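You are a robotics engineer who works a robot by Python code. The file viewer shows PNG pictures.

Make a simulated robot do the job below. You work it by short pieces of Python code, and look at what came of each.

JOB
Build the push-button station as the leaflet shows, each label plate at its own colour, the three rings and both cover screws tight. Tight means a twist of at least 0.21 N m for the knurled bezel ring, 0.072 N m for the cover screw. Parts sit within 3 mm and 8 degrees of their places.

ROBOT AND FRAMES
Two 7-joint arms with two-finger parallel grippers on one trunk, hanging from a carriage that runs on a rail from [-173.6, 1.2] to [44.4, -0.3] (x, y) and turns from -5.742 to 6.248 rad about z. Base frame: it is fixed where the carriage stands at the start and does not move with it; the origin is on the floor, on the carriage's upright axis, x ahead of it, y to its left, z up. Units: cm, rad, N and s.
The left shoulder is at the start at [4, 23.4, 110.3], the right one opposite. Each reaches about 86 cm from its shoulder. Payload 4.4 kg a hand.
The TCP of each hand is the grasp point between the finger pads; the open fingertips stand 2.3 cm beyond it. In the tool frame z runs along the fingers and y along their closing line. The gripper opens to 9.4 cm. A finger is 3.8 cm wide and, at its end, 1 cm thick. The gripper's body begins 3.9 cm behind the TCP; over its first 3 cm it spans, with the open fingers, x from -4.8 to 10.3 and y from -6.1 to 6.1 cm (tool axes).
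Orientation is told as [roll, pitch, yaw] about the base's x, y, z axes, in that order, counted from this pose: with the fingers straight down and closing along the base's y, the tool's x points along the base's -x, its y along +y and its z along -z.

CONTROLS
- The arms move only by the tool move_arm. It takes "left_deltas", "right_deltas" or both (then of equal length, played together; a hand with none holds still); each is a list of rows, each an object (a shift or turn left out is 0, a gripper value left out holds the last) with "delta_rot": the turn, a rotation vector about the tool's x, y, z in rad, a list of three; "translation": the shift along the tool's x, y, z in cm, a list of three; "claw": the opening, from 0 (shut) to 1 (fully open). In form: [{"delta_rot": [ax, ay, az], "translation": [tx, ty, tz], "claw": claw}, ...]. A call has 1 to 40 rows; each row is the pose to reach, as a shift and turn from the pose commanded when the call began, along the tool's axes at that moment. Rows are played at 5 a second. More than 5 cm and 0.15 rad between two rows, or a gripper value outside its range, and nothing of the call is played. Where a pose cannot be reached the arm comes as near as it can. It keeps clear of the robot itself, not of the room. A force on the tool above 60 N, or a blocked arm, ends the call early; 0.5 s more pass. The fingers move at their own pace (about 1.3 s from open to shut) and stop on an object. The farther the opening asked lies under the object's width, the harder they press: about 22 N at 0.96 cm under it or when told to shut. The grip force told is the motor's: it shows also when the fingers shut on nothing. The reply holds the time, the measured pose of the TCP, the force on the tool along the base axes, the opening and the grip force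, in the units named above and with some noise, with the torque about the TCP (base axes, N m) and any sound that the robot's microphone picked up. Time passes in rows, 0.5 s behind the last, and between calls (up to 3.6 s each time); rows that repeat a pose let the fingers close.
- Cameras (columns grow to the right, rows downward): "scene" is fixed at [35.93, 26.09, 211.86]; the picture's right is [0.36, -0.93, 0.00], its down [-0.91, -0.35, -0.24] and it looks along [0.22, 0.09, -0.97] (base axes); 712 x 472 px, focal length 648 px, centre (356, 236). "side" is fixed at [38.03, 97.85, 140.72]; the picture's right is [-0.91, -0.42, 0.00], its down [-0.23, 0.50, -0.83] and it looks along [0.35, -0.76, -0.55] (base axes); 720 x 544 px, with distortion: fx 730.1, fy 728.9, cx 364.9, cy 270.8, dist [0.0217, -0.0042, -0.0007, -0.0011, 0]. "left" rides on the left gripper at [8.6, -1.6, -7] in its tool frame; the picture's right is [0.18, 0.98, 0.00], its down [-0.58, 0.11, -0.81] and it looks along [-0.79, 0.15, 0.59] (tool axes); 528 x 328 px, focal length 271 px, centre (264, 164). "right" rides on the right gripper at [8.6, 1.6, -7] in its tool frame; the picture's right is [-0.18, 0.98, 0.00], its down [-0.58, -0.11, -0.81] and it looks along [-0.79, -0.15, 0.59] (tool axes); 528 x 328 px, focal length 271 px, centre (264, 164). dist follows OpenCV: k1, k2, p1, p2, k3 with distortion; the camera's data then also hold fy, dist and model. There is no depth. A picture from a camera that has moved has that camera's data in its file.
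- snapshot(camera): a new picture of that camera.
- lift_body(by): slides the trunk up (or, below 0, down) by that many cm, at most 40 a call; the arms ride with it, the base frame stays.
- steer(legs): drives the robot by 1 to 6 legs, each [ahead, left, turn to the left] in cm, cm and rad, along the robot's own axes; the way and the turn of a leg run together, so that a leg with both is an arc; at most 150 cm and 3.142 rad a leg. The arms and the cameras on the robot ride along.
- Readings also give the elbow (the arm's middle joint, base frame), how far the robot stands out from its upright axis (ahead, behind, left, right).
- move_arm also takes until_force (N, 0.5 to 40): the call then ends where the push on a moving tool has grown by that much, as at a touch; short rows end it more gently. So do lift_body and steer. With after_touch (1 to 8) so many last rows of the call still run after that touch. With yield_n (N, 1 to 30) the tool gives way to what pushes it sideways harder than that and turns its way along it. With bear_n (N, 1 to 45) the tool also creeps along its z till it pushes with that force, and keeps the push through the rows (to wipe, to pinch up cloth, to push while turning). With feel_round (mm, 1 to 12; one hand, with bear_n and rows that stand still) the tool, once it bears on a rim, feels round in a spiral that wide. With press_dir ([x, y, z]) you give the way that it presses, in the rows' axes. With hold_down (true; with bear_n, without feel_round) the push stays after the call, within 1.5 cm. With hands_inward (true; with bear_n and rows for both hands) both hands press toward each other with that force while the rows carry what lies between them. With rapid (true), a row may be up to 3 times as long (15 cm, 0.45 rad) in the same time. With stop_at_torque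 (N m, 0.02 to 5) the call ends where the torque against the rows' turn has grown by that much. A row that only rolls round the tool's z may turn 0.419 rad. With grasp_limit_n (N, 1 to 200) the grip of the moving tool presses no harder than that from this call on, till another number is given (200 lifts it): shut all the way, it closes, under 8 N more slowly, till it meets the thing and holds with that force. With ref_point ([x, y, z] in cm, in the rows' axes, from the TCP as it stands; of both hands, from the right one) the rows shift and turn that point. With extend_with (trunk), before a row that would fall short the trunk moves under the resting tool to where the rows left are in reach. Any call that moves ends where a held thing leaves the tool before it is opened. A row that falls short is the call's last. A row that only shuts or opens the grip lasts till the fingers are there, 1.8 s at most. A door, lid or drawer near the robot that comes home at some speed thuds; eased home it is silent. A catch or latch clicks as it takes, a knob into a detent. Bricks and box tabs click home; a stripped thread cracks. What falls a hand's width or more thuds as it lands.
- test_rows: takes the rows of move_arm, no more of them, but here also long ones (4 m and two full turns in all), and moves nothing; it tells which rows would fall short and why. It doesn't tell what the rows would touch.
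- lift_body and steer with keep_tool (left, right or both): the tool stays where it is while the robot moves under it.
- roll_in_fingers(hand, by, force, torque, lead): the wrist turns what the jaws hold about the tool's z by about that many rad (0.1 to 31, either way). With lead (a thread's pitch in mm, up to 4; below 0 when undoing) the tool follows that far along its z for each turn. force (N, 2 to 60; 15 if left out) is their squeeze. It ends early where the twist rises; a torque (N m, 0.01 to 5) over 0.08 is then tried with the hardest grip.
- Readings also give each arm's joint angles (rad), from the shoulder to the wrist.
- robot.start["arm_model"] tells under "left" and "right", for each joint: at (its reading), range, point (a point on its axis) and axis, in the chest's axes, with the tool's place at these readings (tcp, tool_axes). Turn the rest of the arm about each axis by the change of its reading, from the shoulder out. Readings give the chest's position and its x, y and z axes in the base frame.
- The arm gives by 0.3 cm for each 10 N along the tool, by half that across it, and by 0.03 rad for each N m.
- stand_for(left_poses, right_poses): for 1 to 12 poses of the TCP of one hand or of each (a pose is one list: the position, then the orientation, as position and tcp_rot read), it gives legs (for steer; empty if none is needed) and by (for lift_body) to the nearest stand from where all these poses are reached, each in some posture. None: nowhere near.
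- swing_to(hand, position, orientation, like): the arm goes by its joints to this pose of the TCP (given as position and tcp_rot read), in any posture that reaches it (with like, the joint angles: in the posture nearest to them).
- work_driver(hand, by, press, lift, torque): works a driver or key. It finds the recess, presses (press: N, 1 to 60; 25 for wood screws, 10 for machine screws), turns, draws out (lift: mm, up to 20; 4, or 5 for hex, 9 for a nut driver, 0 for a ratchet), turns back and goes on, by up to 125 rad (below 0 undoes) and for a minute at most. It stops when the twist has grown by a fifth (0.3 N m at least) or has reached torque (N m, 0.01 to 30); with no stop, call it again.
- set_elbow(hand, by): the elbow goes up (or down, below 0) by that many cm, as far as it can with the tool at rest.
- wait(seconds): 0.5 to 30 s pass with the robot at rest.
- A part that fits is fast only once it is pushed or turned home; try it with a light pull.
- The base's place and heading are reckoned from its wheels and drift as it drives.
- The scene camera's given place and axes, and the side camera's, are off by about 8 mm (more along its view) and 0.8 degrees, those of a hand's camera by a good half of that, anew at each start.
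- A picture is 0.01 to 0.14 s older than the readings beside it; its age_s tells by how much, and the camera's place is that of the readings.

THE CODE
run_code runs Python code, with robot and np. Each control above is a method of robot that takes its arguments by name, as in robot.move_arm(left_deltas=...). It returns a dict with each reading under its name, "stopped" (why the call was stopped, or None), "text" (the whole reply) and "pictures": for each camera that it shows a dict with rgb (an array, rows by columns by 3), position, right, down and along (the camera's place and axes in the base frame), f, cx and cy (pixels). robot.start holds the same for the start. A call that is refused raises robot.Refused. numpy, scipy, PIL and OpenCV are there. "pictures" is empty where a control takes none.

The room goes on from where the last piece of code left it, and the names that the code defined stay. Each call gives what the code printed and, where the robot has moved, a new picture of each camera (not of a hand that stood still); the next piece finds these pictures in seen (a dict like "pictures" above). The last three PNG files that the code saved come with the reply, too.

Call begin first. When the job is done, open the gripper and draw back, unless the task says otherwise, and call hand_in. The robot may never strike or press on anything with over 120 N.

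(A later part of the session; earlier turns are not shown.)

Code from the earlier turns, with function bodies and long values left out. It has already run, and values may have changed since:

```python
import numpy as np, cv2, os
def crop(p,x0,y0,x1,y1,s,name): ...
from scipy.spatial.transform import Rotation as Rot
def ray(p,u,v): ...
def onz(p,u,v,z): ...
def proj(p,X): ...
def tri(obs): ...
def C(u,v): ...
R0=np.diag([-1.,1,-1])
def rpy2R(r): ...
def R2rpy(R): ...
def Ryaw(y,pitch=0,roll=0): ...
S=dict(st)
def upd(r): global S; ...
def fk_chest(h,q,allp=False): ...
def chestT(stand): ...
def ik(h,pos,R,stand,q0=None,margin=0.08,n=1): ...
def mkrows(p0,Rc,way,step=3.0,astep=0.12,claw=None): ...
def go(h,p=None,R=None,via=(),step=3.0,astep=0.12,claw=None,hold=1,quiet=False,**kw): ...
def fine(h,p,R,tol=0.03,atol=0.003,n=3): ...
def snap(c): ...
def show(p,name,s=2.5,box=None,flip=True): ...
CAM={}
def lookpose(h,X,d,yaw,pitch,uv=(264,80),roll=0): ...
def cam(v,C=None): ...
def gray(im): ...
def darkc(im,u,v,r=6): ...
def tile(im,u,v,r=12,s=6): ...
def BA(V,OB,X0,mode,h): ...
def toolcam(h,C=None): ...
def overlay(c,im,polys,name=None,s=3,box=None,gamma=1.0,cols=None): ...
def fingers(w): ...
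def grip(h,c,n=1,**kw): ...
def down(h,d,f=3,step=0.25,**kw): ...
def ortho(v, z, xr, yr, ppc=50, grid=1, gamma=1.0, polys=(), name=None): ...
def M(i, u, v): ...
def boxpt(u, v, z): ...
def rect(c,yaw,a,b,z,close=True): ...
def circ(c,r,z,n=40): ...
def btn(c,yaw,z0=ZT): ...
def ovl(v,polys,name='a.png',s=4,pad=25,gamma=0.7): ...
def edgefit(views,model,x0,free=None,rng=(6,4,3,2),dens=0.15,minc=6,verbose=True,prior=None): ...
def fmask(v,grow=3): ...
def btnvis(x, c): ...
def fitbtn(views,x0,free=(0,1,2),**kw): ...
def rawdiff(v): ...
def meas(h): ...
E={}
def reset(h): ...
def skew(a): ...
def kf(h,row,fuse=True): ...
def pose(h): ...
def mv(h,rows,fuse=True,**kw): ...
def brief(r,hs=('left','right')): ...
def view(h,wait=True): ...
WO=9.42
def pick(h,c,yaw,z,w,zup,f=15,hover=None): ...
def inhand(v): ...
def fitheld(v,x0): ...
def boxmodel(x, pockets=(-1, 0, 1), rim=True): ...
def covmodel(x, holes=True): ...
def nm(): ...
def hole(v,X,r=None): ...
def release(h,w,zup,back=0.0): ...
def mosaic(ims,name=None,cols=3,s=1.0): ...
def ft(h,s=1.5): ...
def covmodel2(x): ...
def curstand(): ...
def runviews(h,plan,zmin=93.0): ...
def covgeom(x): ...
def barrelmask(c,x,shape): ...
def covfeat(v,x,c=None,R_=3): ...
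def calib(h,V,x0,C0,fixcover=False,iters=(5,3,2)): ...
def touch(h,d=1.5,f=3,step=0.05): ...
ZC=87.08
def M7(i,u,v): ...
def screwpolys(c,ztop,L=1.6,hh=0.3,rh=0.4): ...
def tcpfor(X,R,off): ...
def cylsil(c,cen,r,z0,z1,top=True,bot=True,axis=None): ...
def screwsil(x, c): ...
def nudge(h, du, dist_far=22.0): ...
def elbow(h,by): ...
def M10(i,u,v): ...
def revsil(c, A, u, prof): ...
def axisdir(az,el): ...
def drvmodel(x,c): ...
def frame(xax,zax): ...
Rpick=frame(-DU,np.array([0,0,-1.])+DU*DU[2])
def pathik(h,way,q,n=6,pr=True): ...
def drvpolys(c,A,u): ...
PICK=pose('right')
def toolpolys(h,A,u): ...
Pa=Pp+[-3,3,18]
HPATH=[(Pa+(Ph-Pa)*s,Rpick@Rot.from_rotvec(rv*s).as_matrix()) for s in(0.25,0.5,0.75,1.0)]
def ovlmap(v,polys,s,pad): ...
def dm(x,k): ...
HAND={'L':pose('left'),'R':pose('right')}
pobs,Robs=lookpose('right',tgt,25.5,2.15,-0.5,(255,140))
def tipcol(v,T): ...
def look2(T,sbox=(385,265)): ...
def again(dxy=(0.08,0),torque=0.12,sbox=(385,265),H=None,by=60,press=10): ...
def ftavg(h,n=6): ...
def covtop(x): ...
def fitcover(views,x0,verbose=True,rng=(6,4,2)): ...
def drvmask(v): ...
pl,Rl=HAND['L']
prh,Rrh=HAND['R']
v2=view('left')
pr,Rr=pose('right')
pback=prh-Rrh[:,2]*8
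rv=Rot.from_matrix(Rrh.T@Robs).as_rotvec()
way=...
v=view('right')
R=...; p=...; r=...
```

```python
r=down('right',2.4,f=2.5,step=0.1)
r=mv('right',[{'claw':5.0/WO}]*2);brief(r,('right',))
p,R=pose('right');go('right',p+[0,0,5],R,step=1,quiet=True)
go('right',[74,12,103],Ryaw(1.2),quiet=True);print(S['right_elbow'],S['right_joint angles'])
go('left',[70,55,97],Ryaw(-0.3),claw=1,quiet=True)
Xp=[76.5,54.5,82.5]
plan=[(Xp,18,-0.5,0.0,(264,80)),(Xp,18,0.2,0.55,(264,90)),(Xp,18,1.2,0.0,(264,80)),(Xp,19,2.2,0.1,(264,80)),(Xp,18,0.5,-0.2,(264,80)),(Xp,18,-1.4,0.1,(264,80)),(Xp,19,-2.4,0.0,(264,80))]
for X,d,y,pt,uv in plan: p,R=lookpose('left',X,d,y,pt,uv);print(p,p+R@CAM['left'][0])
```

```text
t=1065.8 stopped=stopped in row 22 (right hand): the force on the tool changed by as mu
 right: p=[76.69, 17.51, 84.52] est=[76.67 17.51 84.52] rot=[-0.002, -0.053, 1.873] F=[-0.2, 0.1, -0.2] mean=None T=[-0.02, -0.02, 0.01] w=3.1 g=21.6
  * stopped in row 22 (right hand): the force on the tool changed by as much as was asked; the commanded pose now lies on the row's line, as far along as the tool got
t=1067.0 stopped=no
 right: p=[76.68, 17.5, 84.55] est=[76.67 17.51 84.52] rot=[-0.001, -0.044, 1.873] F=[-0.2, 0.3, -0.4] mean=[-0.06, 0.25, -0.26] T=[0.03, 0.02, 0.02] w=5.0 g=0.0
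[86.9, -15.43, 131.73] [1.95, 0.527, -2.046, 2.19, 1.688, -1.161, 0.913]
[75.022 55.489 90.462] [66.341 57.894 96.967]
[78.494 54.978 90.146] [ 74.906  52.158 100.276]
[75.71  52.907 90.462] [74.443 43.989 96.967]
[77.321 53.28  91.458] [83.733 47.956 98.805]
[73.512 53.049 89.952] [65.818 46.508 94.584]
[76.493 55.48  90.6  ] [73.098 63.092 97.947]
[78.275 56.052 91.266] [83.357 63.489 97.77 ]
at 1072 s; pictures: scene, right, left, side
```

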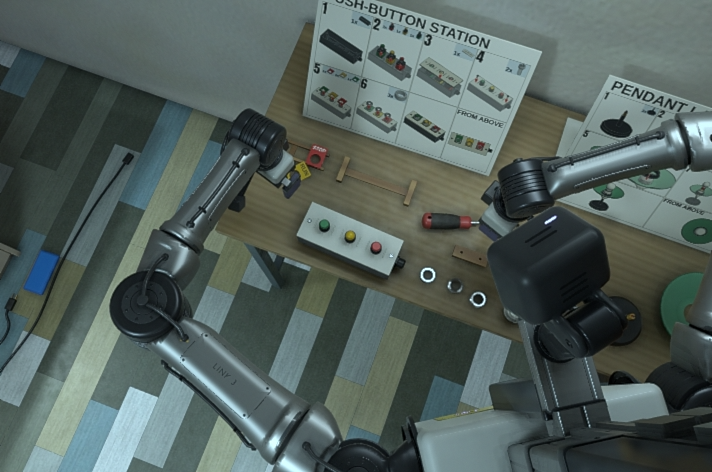

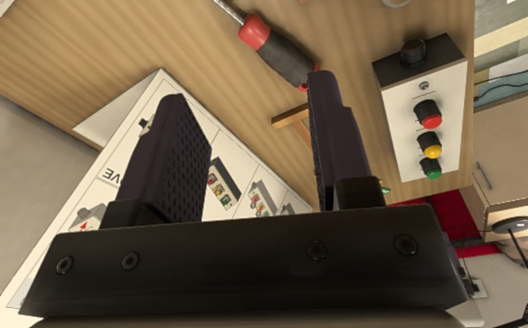

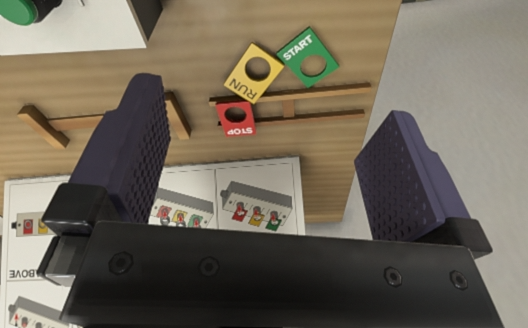

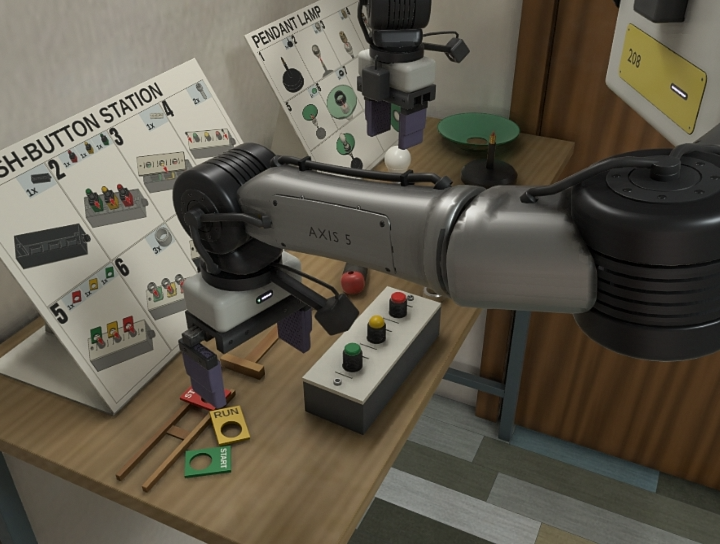

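```python
plan=[(Xp,19,-0.5,0.0,(264,80)),(Xp,19,0.2,0.5,(264,90)),(Xp,19,0.5,-0.2,(264,80)),(Xp,19,1.2,0.0,(264,80)),(Xp,19,2.1,0.0,(264,80)),(Xp,19,0.3,0.1,(264,80)),(Xp,19,-1.4,0.1,(264,80)),(Xp,19,-2.4,0.0,(264,80))]
V12=runviews('left',plan,zmin=90)
mosaic([np.ascontiguousarray(w['rgb'][0:190,150:380]) for w in V12],cols=4,s=1.74)
```

```text
skip [76.5, 54.5, 82.5] 0.2 0.5 0.07985886540492283
at 1100 s; pictures: scene, left, side, p064.png
```

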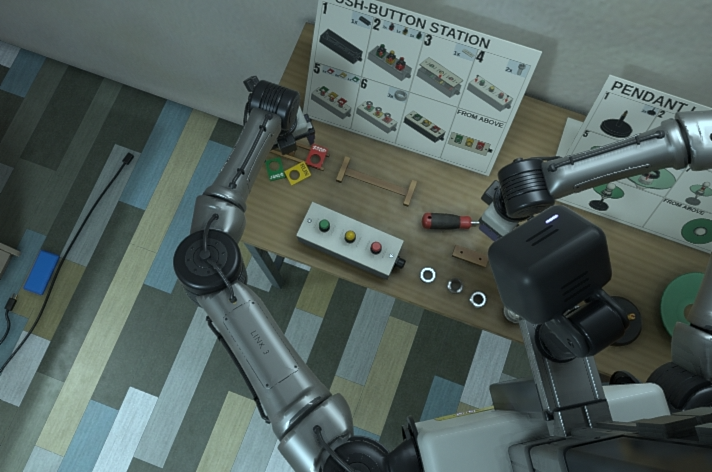

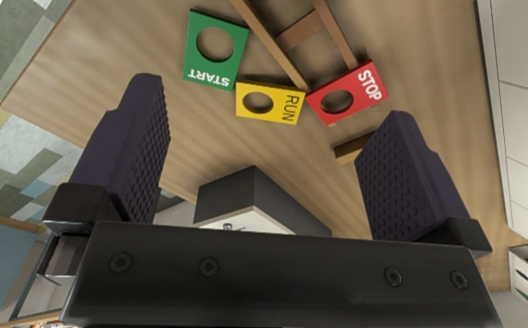

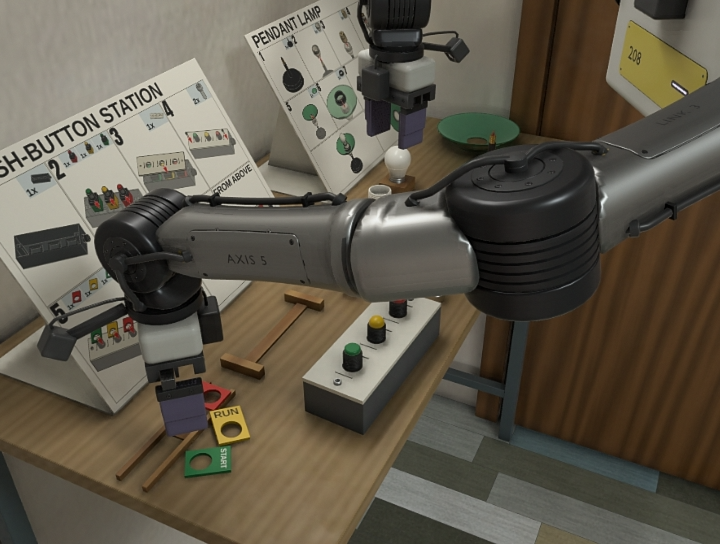

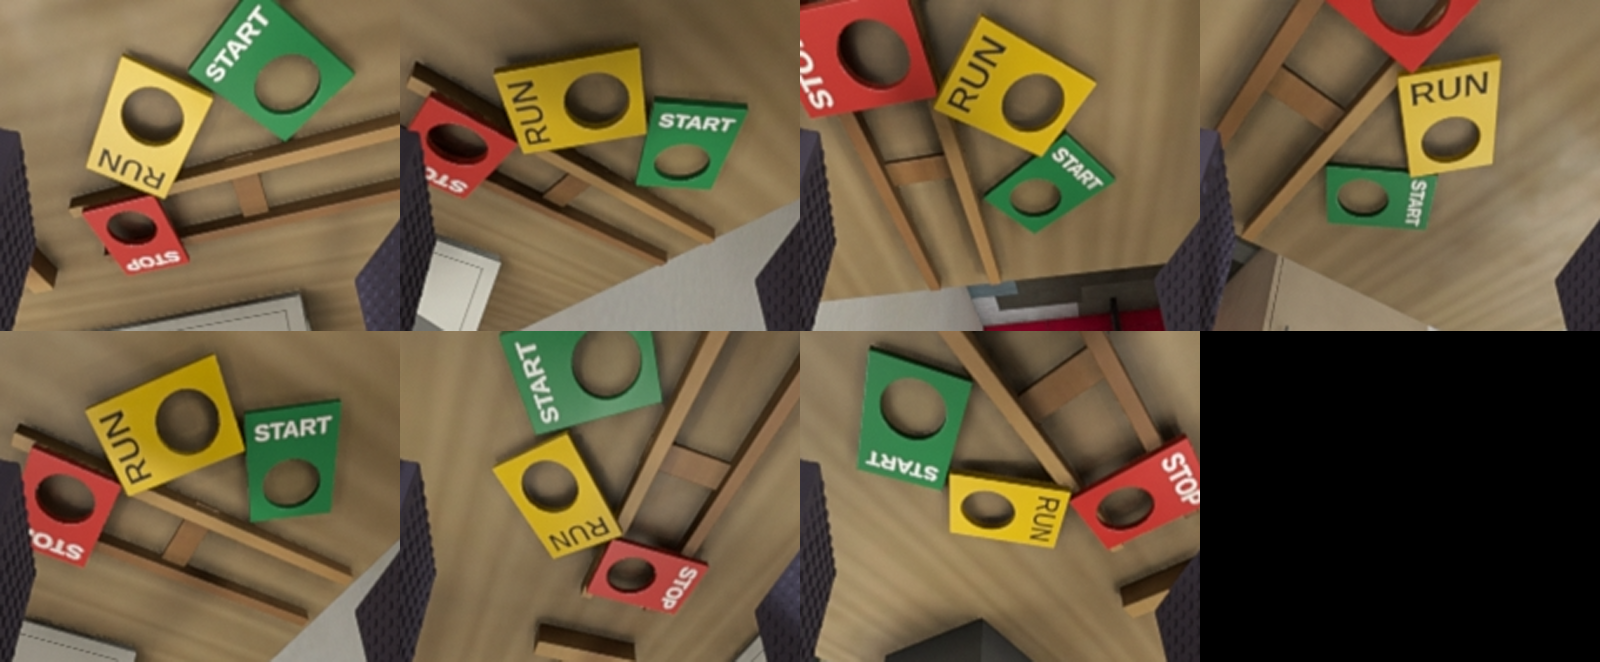

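```python
mosaic([ortho(V12[i],82.5,(70,84),(47,63),45) for i in (2,4,5,0)],cols=2)
```

```text
at 1100 s; pictures: p065.png
```

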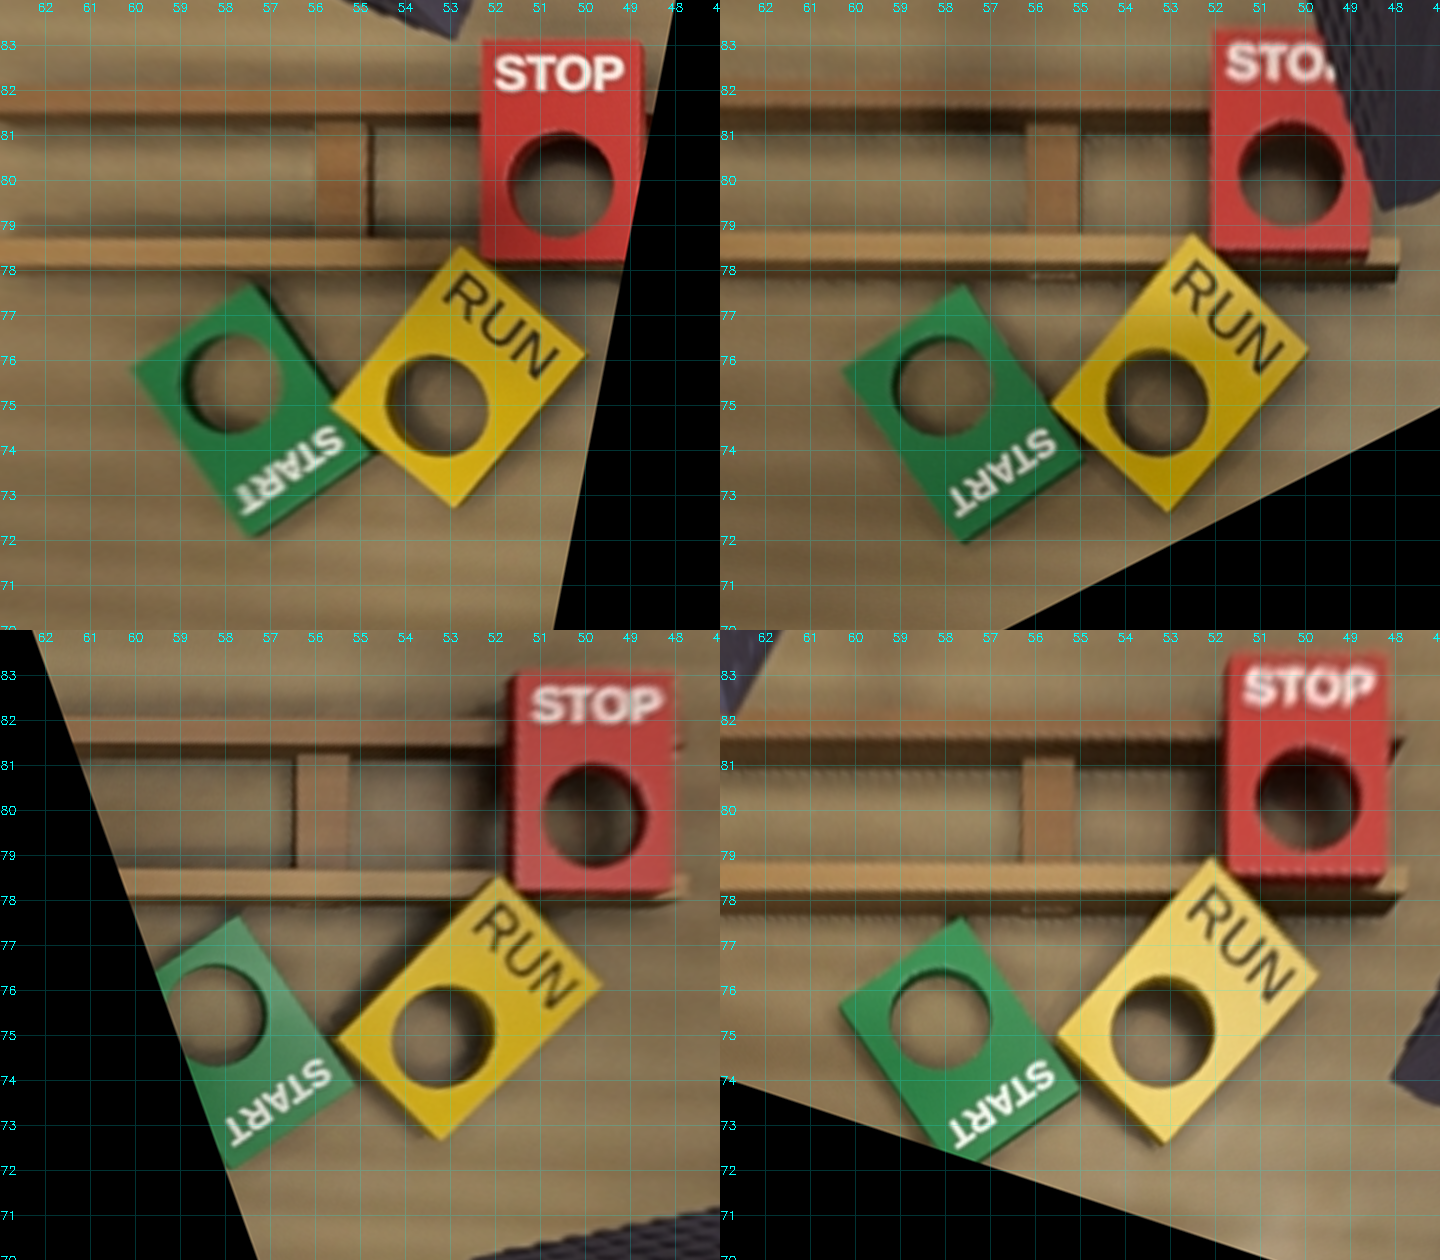

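```python
def platepts(x):
    # hole centre (top face) xyz, yaw, pitch, roll, width, front, back, r, t
    R=Rot.from_euler('ZYX',x[3:6]).as_matrix();f=lambda a,b,z=0:x[:3]+R@np.array([a,b,z])
    w=x[6]/2;cn=[(x[7],w),(x[7],-w),(-x[8],-w),(-x[8],w),(x[7],w)]
    return R,f,cn
def platemodel(x,c,x0):
    R,f,cn=platepts(x);R0_,f0,cn0=platepts(x0);out=[]
    for i in range(4):
        m0=(np.array(cn0[i])+np.array(cn0[i+1]))/2;n=R0_@np.array([[1,0,0],[0,-1,0],[-1,0,0],[0,1,0]][i])
        z=-x[10] if n@(c['position']-f0(*m0))>0 else 0
        out.append([f(*cn[i],z),f(*cn[i+1],z)])
    d=R0_.T@(c['position']-x0[:3]);a=np.arctan2(d[1],d[0])
    out.append([f(x[9]*np.cos(t),x[9]*np.sin(t)) for t in np.linspace(a-1.4,a+1.4,12)])
    return out
def fitplate(views,x0,free,rng=(5,3,2),verbose=True):
    cs=[cam(w) for w in views];x0=np.array(x0,float)
    return edgefit(views,lambda x,k:platemodel(x,cs[k],x0),x0,free=list(free),rng=rng,dens=0.12,minc=10,verbose=verbose)
def platefull(x):
    R,f,cn=platepts(x);return [[f(*q) for q in cn],[f(*q,-x[10]) for q in cn],[f(x[9]*np.cos(t),x[9]*np.sin(t)) for t in np.linspace(0,6.283,30)]]
dims=[3.3,2.95,1.6,1.13,0.3]
xST=fitplate(V12,[79.9,50.3,83.1,0,0,0,*dims],range(11));xG=fitplate(V12,[75.45,58.0,82.3,-2.53,0,0,*dims],range(11))
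xY=fitplate(V12,[75.0,53.3,82.75,-0.72,-0.1,0.1,*dims],range(11))
for x in(xST,xG,xY): print(np.array(platefull(x)[0])[:4],np.array(platefull(x)[1])[:4,2])
mosaic([ovl(V12[i],platefull(xST)+platefull(xG)+platefull(xY),None,s=4,pad=8,gamma=0.8) for i in(1,2,4,5)],cols=2)
```

```text
fit [79.683 50.277 83.106 -0.004 -0.007  0.     3.416  2.734  1.611  1.13  -0.009] n 840 med 0.21 inl 0.9
fit [75.53  58.126 82.298 -2.535  0.028  0.008  3.342  3.161  1.541  1.165  0.121] n 1001 med 0.29 inl 0.89
fit [74.979 53.228 82.653 -0.749 -0.113  0.098  3.395  3.121  1.601  1.147  0.013] n 1103 med 0.24 inl 0.91
[[82.423 51.974 83.126]
 [82.409 48.558 83.124]
 [78.065 48.575 83.094]
 [78.079 51.991 83.096]] [83.135 83.133 83.103 83.105]
[[73.885 54.952 82.221]
 [71.981 57.698 82.196]
 [75.844 60.377 82.329]
 [77.747 57.63  82.355]] [82.1   82.075 82.208 82.233]
[[78.387 52.366 83.169]
 [76.114 49.866 82.839]
 [72.677 53.06  82.309]
 [74.95  55.56  82.638]] [83.156 82.826 82.296 82.625]
at 1100 s; pictures: p066.png
```

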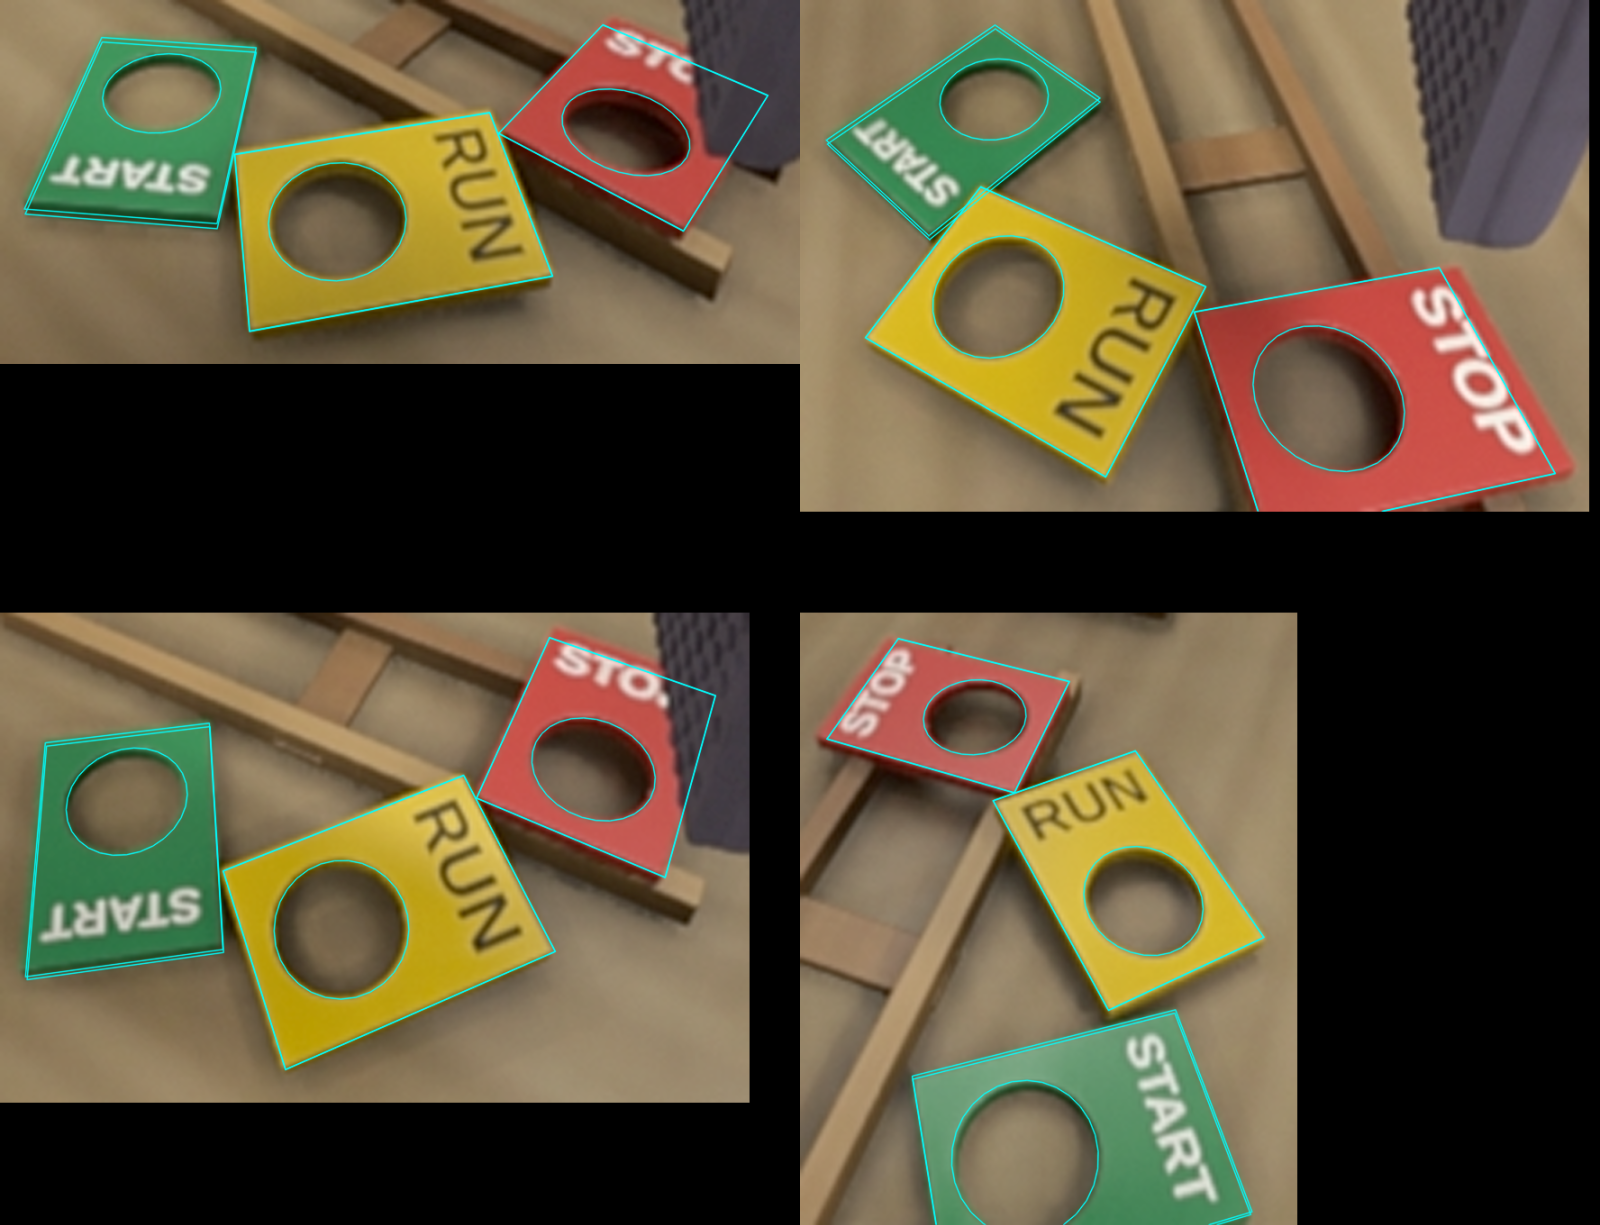

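```python
PD=[3.4,3.1,1.6,1.135,0.0]
xST=fitplate(V12,[*xST[:6],*PD],range(6),rng=(2,1.5));xG=fitplate(V12,[*xG[:4],0,0,*PD],range(4),rng=(2,1.5));xY=fitplate(V12,[*xY[:6],*PD],range(6),rng=(2,1.5))
p,R=pose('left');go('left',p+[-4,-3,6],Ryaw(-1.5),quiet=True)
c0=[65.2,37.2,ZC]
plan=[(c0,22,-1.0,0.1,(264,80)),(c0,23,-0.1,0.0,(264,50)),(c0,21,-0.1,0.5,(270,60)),(c0,22,0.8,0.1,(264,80))]
V13=runviews('left',plan)
x0=[65.25,37.15,-0.08]
for w in V13: fitcover([w],x0)
xb,model=fitcover(V13,x0)
BOXC=xb[:2].copy();BY=xb[2]
def stationpolys(): return [circ(boxpt(0,5.6*k,0),r_,z,24) for k in(-1,0,1) for r_,z in((1.1,ZC),(0.9,ZC+2.3))]
mosaic([ovl(w,model(xb,k)+stationpolys(),None,s=3,pad=8,gamma=1) for k,w in enumerate(V13)],cols=2)
```

```text
fit [79.674 50.276 83.108 -0.004  0.001 -0.001  3.4    3.1    1.6    1.135  0.   ] n 830 med 0.2 inl 0.93
fit [75.514 58.115 82.263 -2.535  0.     0.     3.4    3.1    1.6    1.135  0.   ] n 1018 med 0.32 inl 0.85
fit [74.985 53.223 82.647 -0.749 -0.112  0.097  3.4    3.1    1.6    1.135  0.   ] n 1098 med 0.26 inl 0.88
fit [65.102 37.084 -0.065] n 155 med 0.25 inl 1.0
fit [65.095 37.093 -0.068] n 148 med 0.23 inl 1.0
fit [65.039 37.163 -0.066] n 144 med 0.24 inl 1.0
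fit [65.079 37.229 -0.066] n 168 med 0.11 inl 1.0
fit [65.074 37.129 -0.066] n 604 med 0.21 inl 0.84
at 1116 s; pictures: scene, left, side, p067.png
```

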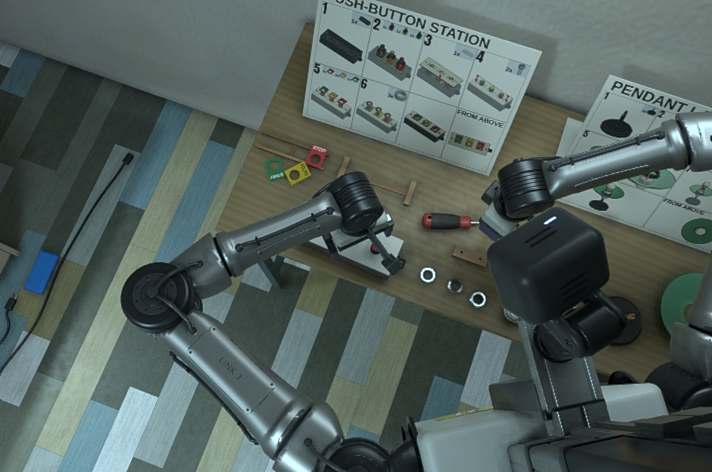

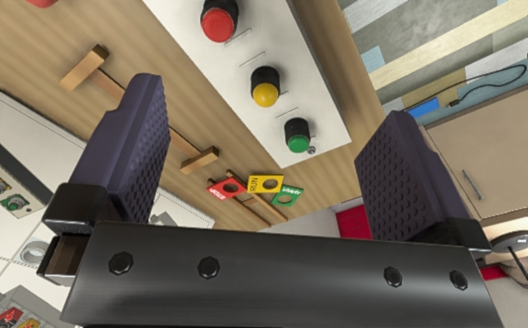

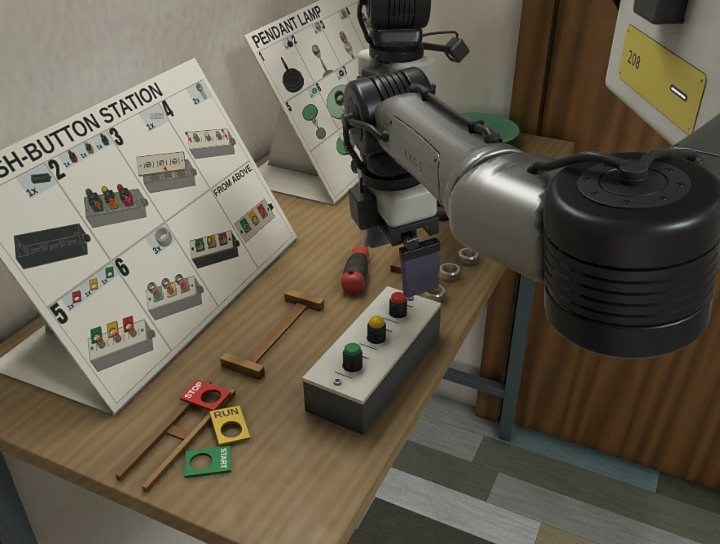

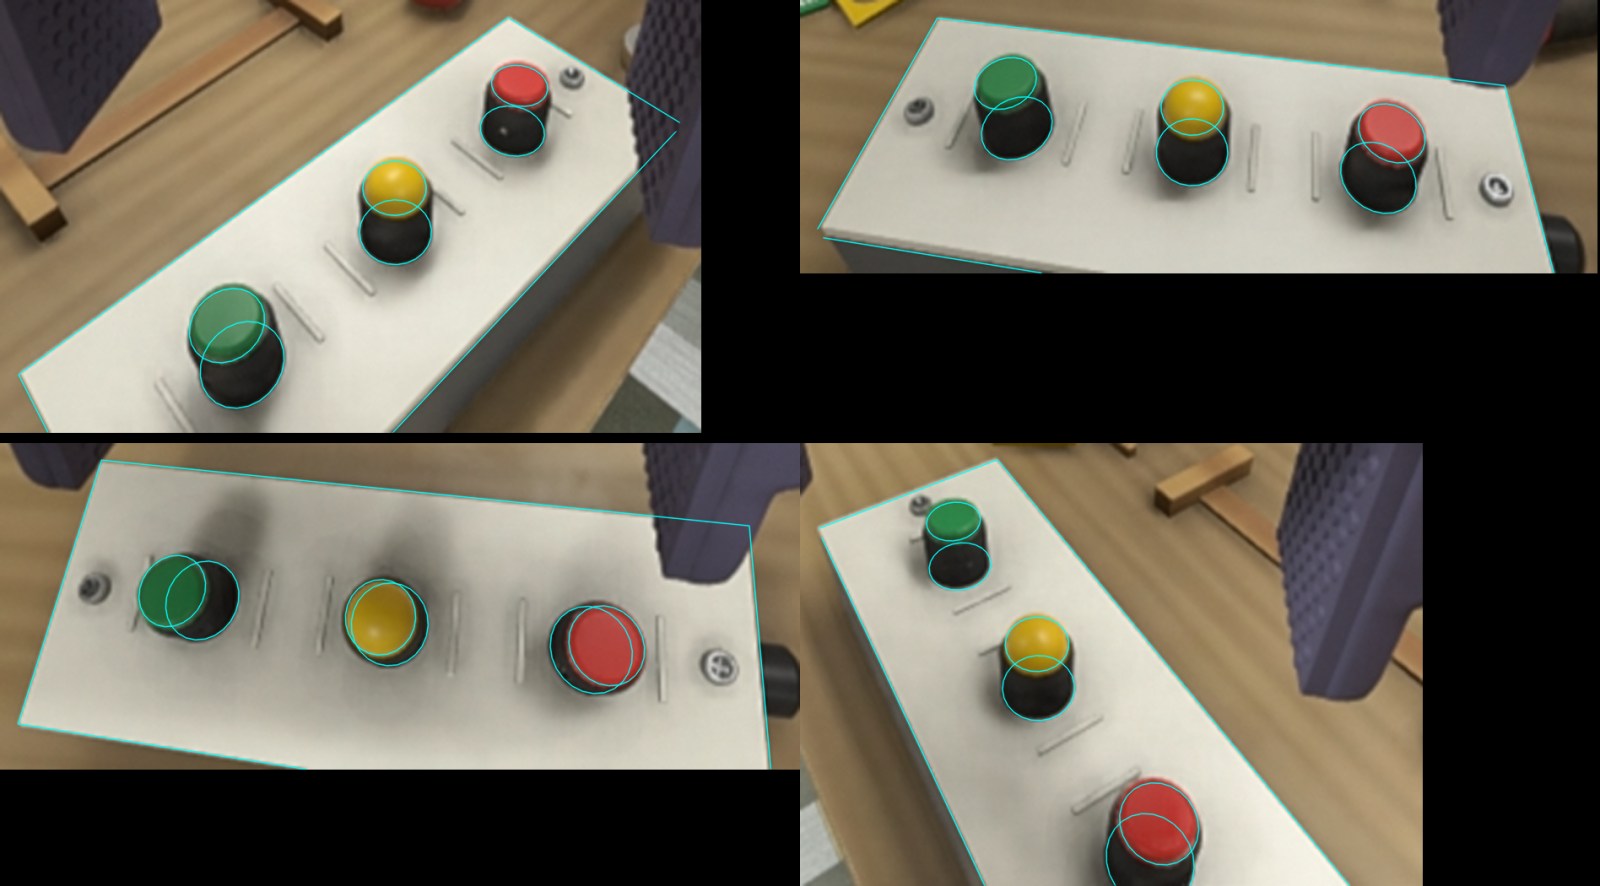

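```python
def plategrasp(x,a=1.15,dz=0.3):
    Rp=Rot.from_euler('ZYX',x[3:6]).as_matrix();Rt=Rp@R0
    return x[:3]+Rp@np.array([a,0,2.3-dz]),Rt
pg,Rg=plategrasp(xST)
Rg=Ryaw(xST[3])
go('left',pg+[0,0,8],Rg,claw=4.2/WO,quiet=True);go('left',pg+[0,0,3],Rg,quiet=True)
w=fmask(view('left'));x1=fitplate([w],xST,[0,1,3]);t0=ovl(w,platefull(x1),None,s=4,pad=25)
pg,_=plategrasp(x1);print(pg)
go('left',pg+[0,0,0.8],Rg,step=0.5,until_force=3)
r=down('left',1.3,f=2.5,step=0.05)
w=fmask(view('left'));x2=fitplate([w],x1,[0,1,3]);mosaic([t0,ovl(w,platefull(x2),None,s=4,pad=25)],cols=2)
```

```text
fit [79.726 50.214 83.108 -0.007  0.001 -0.001  3.4    3.1    1.6    1.135  0.   ] n 157 med 0.32 inl 0.92
[80.878 50.208 85.107]
t=1120.9 stopped=no
 left: p=[80.91, 50.23, 86.0] est=[80.89 50.21 85.93] rot=[0.0, -0.001, -0.004] F=[0.0, 0.2, 0.9] mean=None T=[0.01, 0.05, -0.03] w=4.18 g=0.0
t=1125.2 stopped=stopped in row 19 (left hand): the force on the tool changed by as muc
 left: p=[80.97, 50.18, 85.17] est=[80.89 50.21 85.17] rot=[0.0, 0.0, -0.004] F=[-0.3, -0.6, 0.8] mean=None T=[0.0, -0.03, 0.01] w=4.18 g=0.0
  * stopped in row 19 (left hand): the force on the tool changed by as much as was asked; the commanded pose now lies on the row's line, as far along as the tool got
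fit [79.749 50.301 83.108 -0.007  0.001 -0.001  3.4    3.1    1.6    1.135  0.   ] n 136 med 0.48 inl 0.75
at 1126 s; pictures: scene, left, side, p068.png
```

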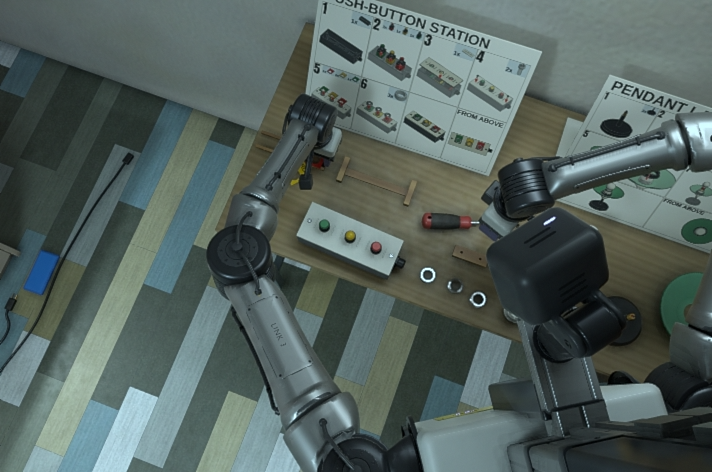

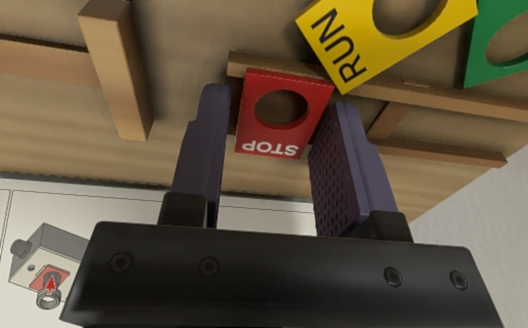

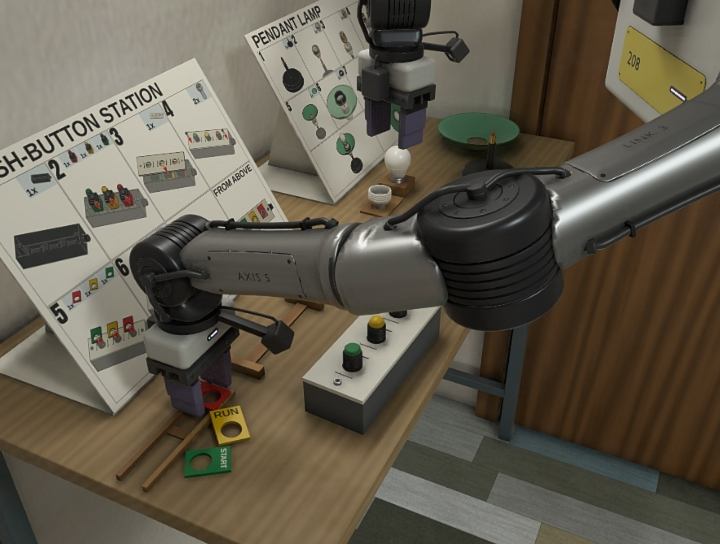

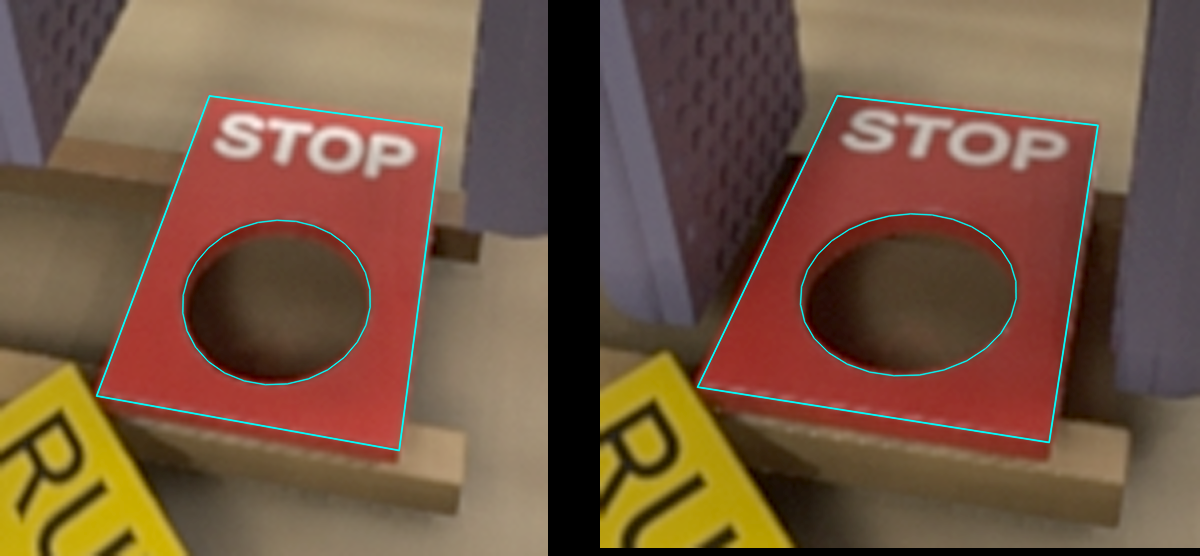

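```python
print(pose('left'))
print(x2, xY, xG, PD)
```

```text
(array([80.887, 50.214, 85.17 ]), array([[-1.   ,  0.004,  0.   ],
       [ 0.004,  1.   ,  0.   ],
       [-0.   ,  0.   , -1.   ]]))
[79.749 50.301 83.108 -0.007  0.001 -0.001  3.4    3.1    1.6    1.135  0.   ] [74.985 53.223 82.647 -0.749 -0.112  0.097  3.4    3.1    1.6    1.135  0.   ] [75.514 58.115 82.263 -2.535  0.     0.     3.4    3.1    1.6    1.135  0.   ] [3.4, 3.1, 1.6, 1.135, 0.0]
at 1126 s; pictures: none, as the robot has not moved
```

```python
r=mv('left',[{'claw':0}]*2,grasp_limit_n=15);brief(r,('left',))
p,R=pose('left')
go('left',p+[0,0,3.0],R,step=0.6)
v=view('left');vS=v
show(v,nm(),3)
```

```text
t=1127.3 stopped=no
 left: p=[80.98, 50.17, 85.17] est=[80.89 50.21 85.17] rot=[0.0, 0.0, -0.004] F=[0.3, -0.2, -0.2] mean=[0.0, 0.2, 0.13] T=[0.02, -0.03, 0.01] w=3.34 g=12.8
t=1128.7 stopped=no
 left: p=[80.77, 50.24, 88.08] est=[80.86 50.22 88.12] rot=[0.0, -0.001, -0.004] F=[0.3, 0.4, 0.3] mean=None T=[-0.01, 0.01, 0.03] w=3.34 g=13.3
at 1129 s; pictures: scene, left, side, p069.png
```

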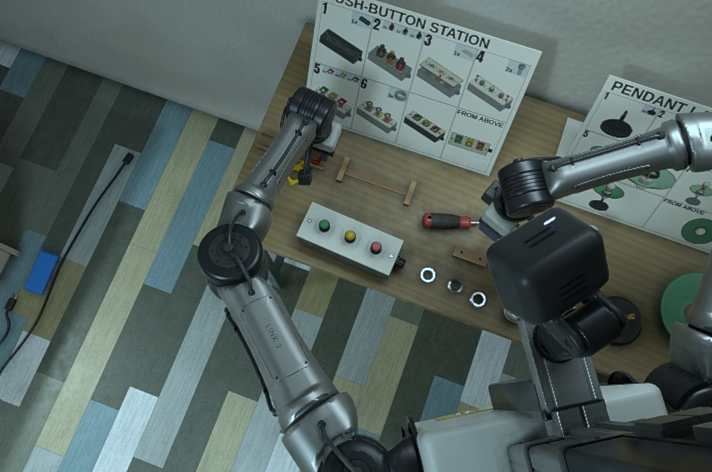

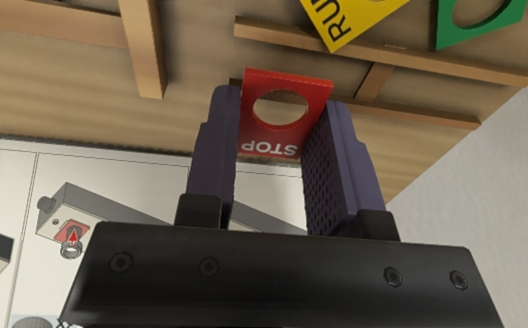

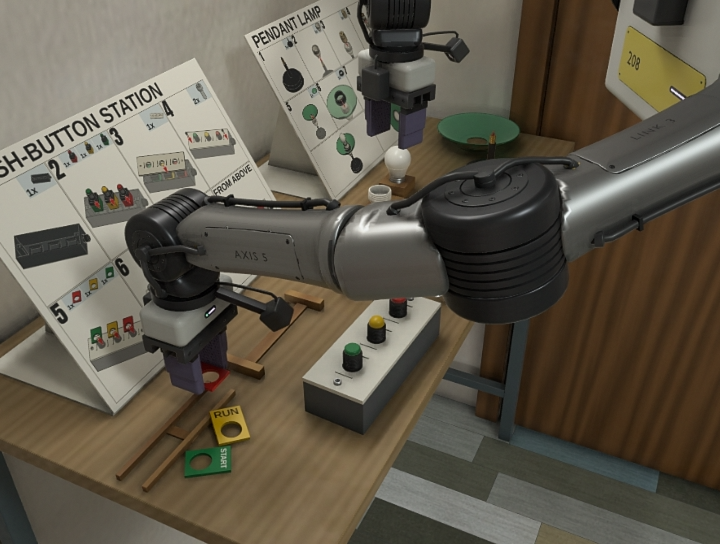

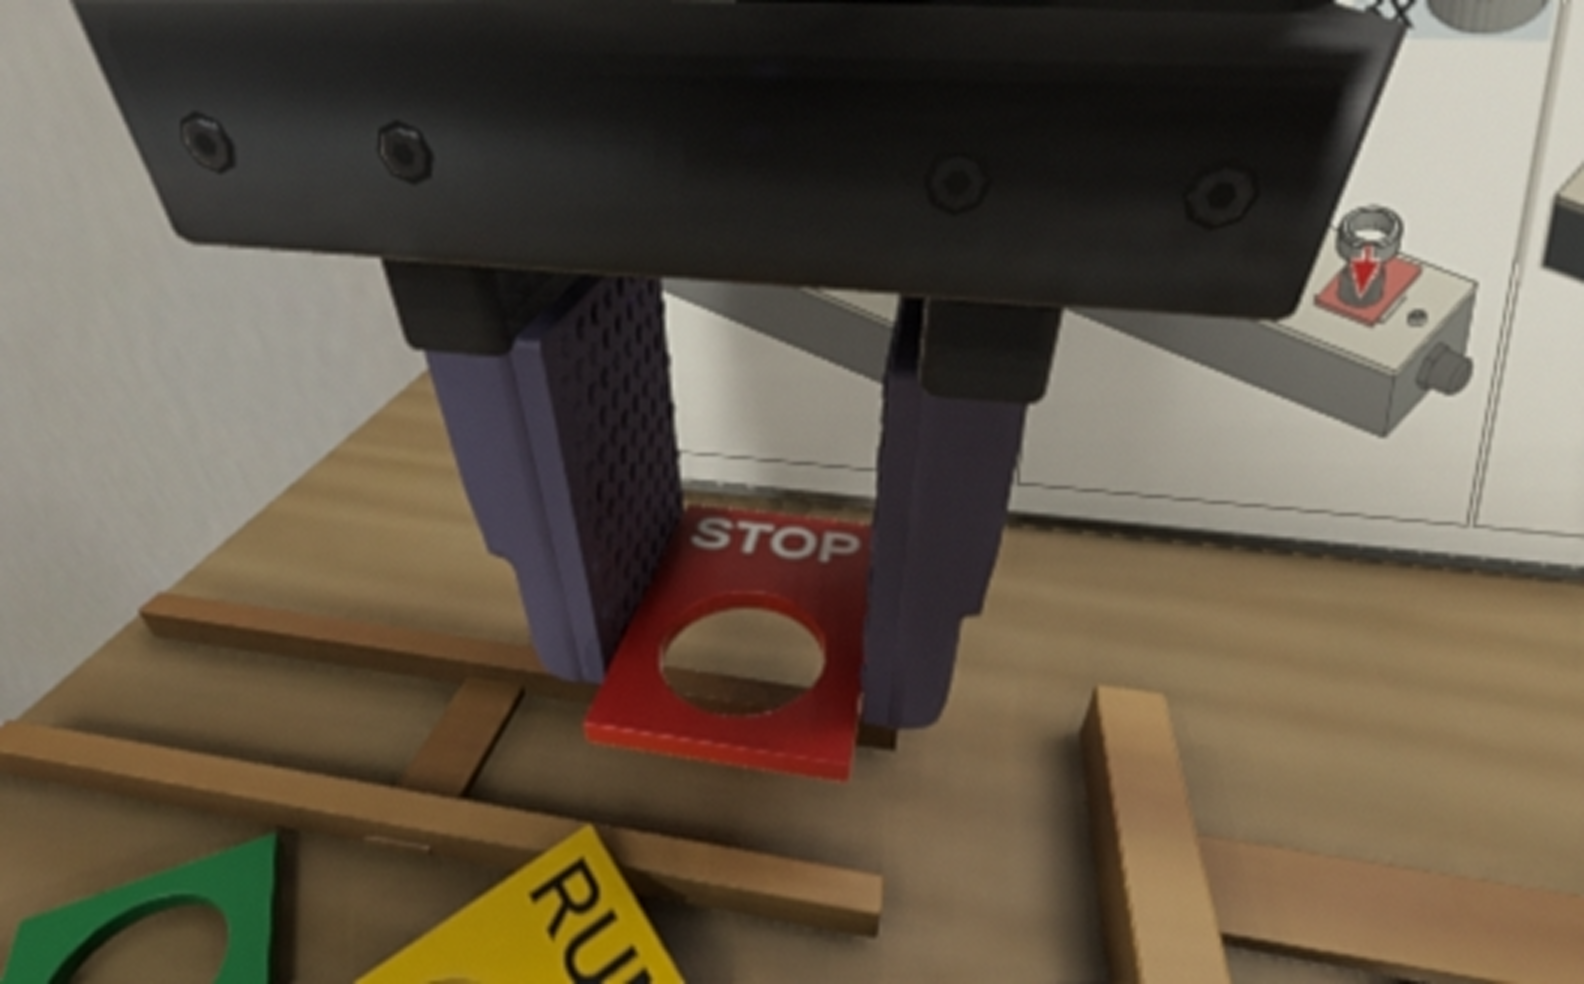

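```python
def inplate(v,x0=None,free=(0,1,2,3),verbose=True):
    w=inhand(v);w['mask']=None
    x0=np.array([-1.15,0,-2.03,0,0,0,3.4,3.1,1.6,1.135,0.3]) if x0 is None else np.array(x0,float)
    def model(x,k):
        R,f,cn=platepts(x);hw=x[6]/2
        return [[f(-x[8],hw,-x[10]),f(-x[8],-hw,-x[10])],[f(-x[8],hw),f(0.5,hw)],[f(-x[8],-hw),f(-x[8]+0.6,-hw)],[f(x[7],hw-.2),f(x[7],-hw+.5)],
                [f(x[9]*np.cos(t),x[9]*np.sin(t)) for t in np.linspace(np.pi-1.3,np.pi+1.3,14)],
                [f(x[9]*np.cos(t),x[9]*np.sin(t),-x[10]) for t in np.linspace(-1.1,1.1,14)]]
    x=edgefit([w],model,x0,free=list(free),rng=(5,3,2),dens=0.08,minc=10,verbose=verbose)
    return x,ovl(w,model(x,0),None,6,20)
xi,t1=inplate(vS,free=(0,1,2,3))
xi2,t2=inplate(vS,free=(0,1,2,3,4,9))
xi3,t3=inplate(vS,free=(0,1,3,7,8,9,10))
mosaic([t1,t2,t3],cols=2)
```

```text
fit [-1.255 -0.003 -1.906  0.005  0.     0.     3.4    3.1    1.6    1.135  0.3  ] n 163 med 0.24 inl 0.9
fit [-1.275 -0.012 -1.882  0.005  0.007  0.     3.4    3.1    1.6    1.14   0.3  ] n 162 med 0.17 inl 0.9
fit [-1.079  0.047 -2.03   0.004  0.     0.     3.4    2.773  1.624  1.19   0.405] n 166 med 0.15 inl 0.92
at 1129 s; pictures: p070.png
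```

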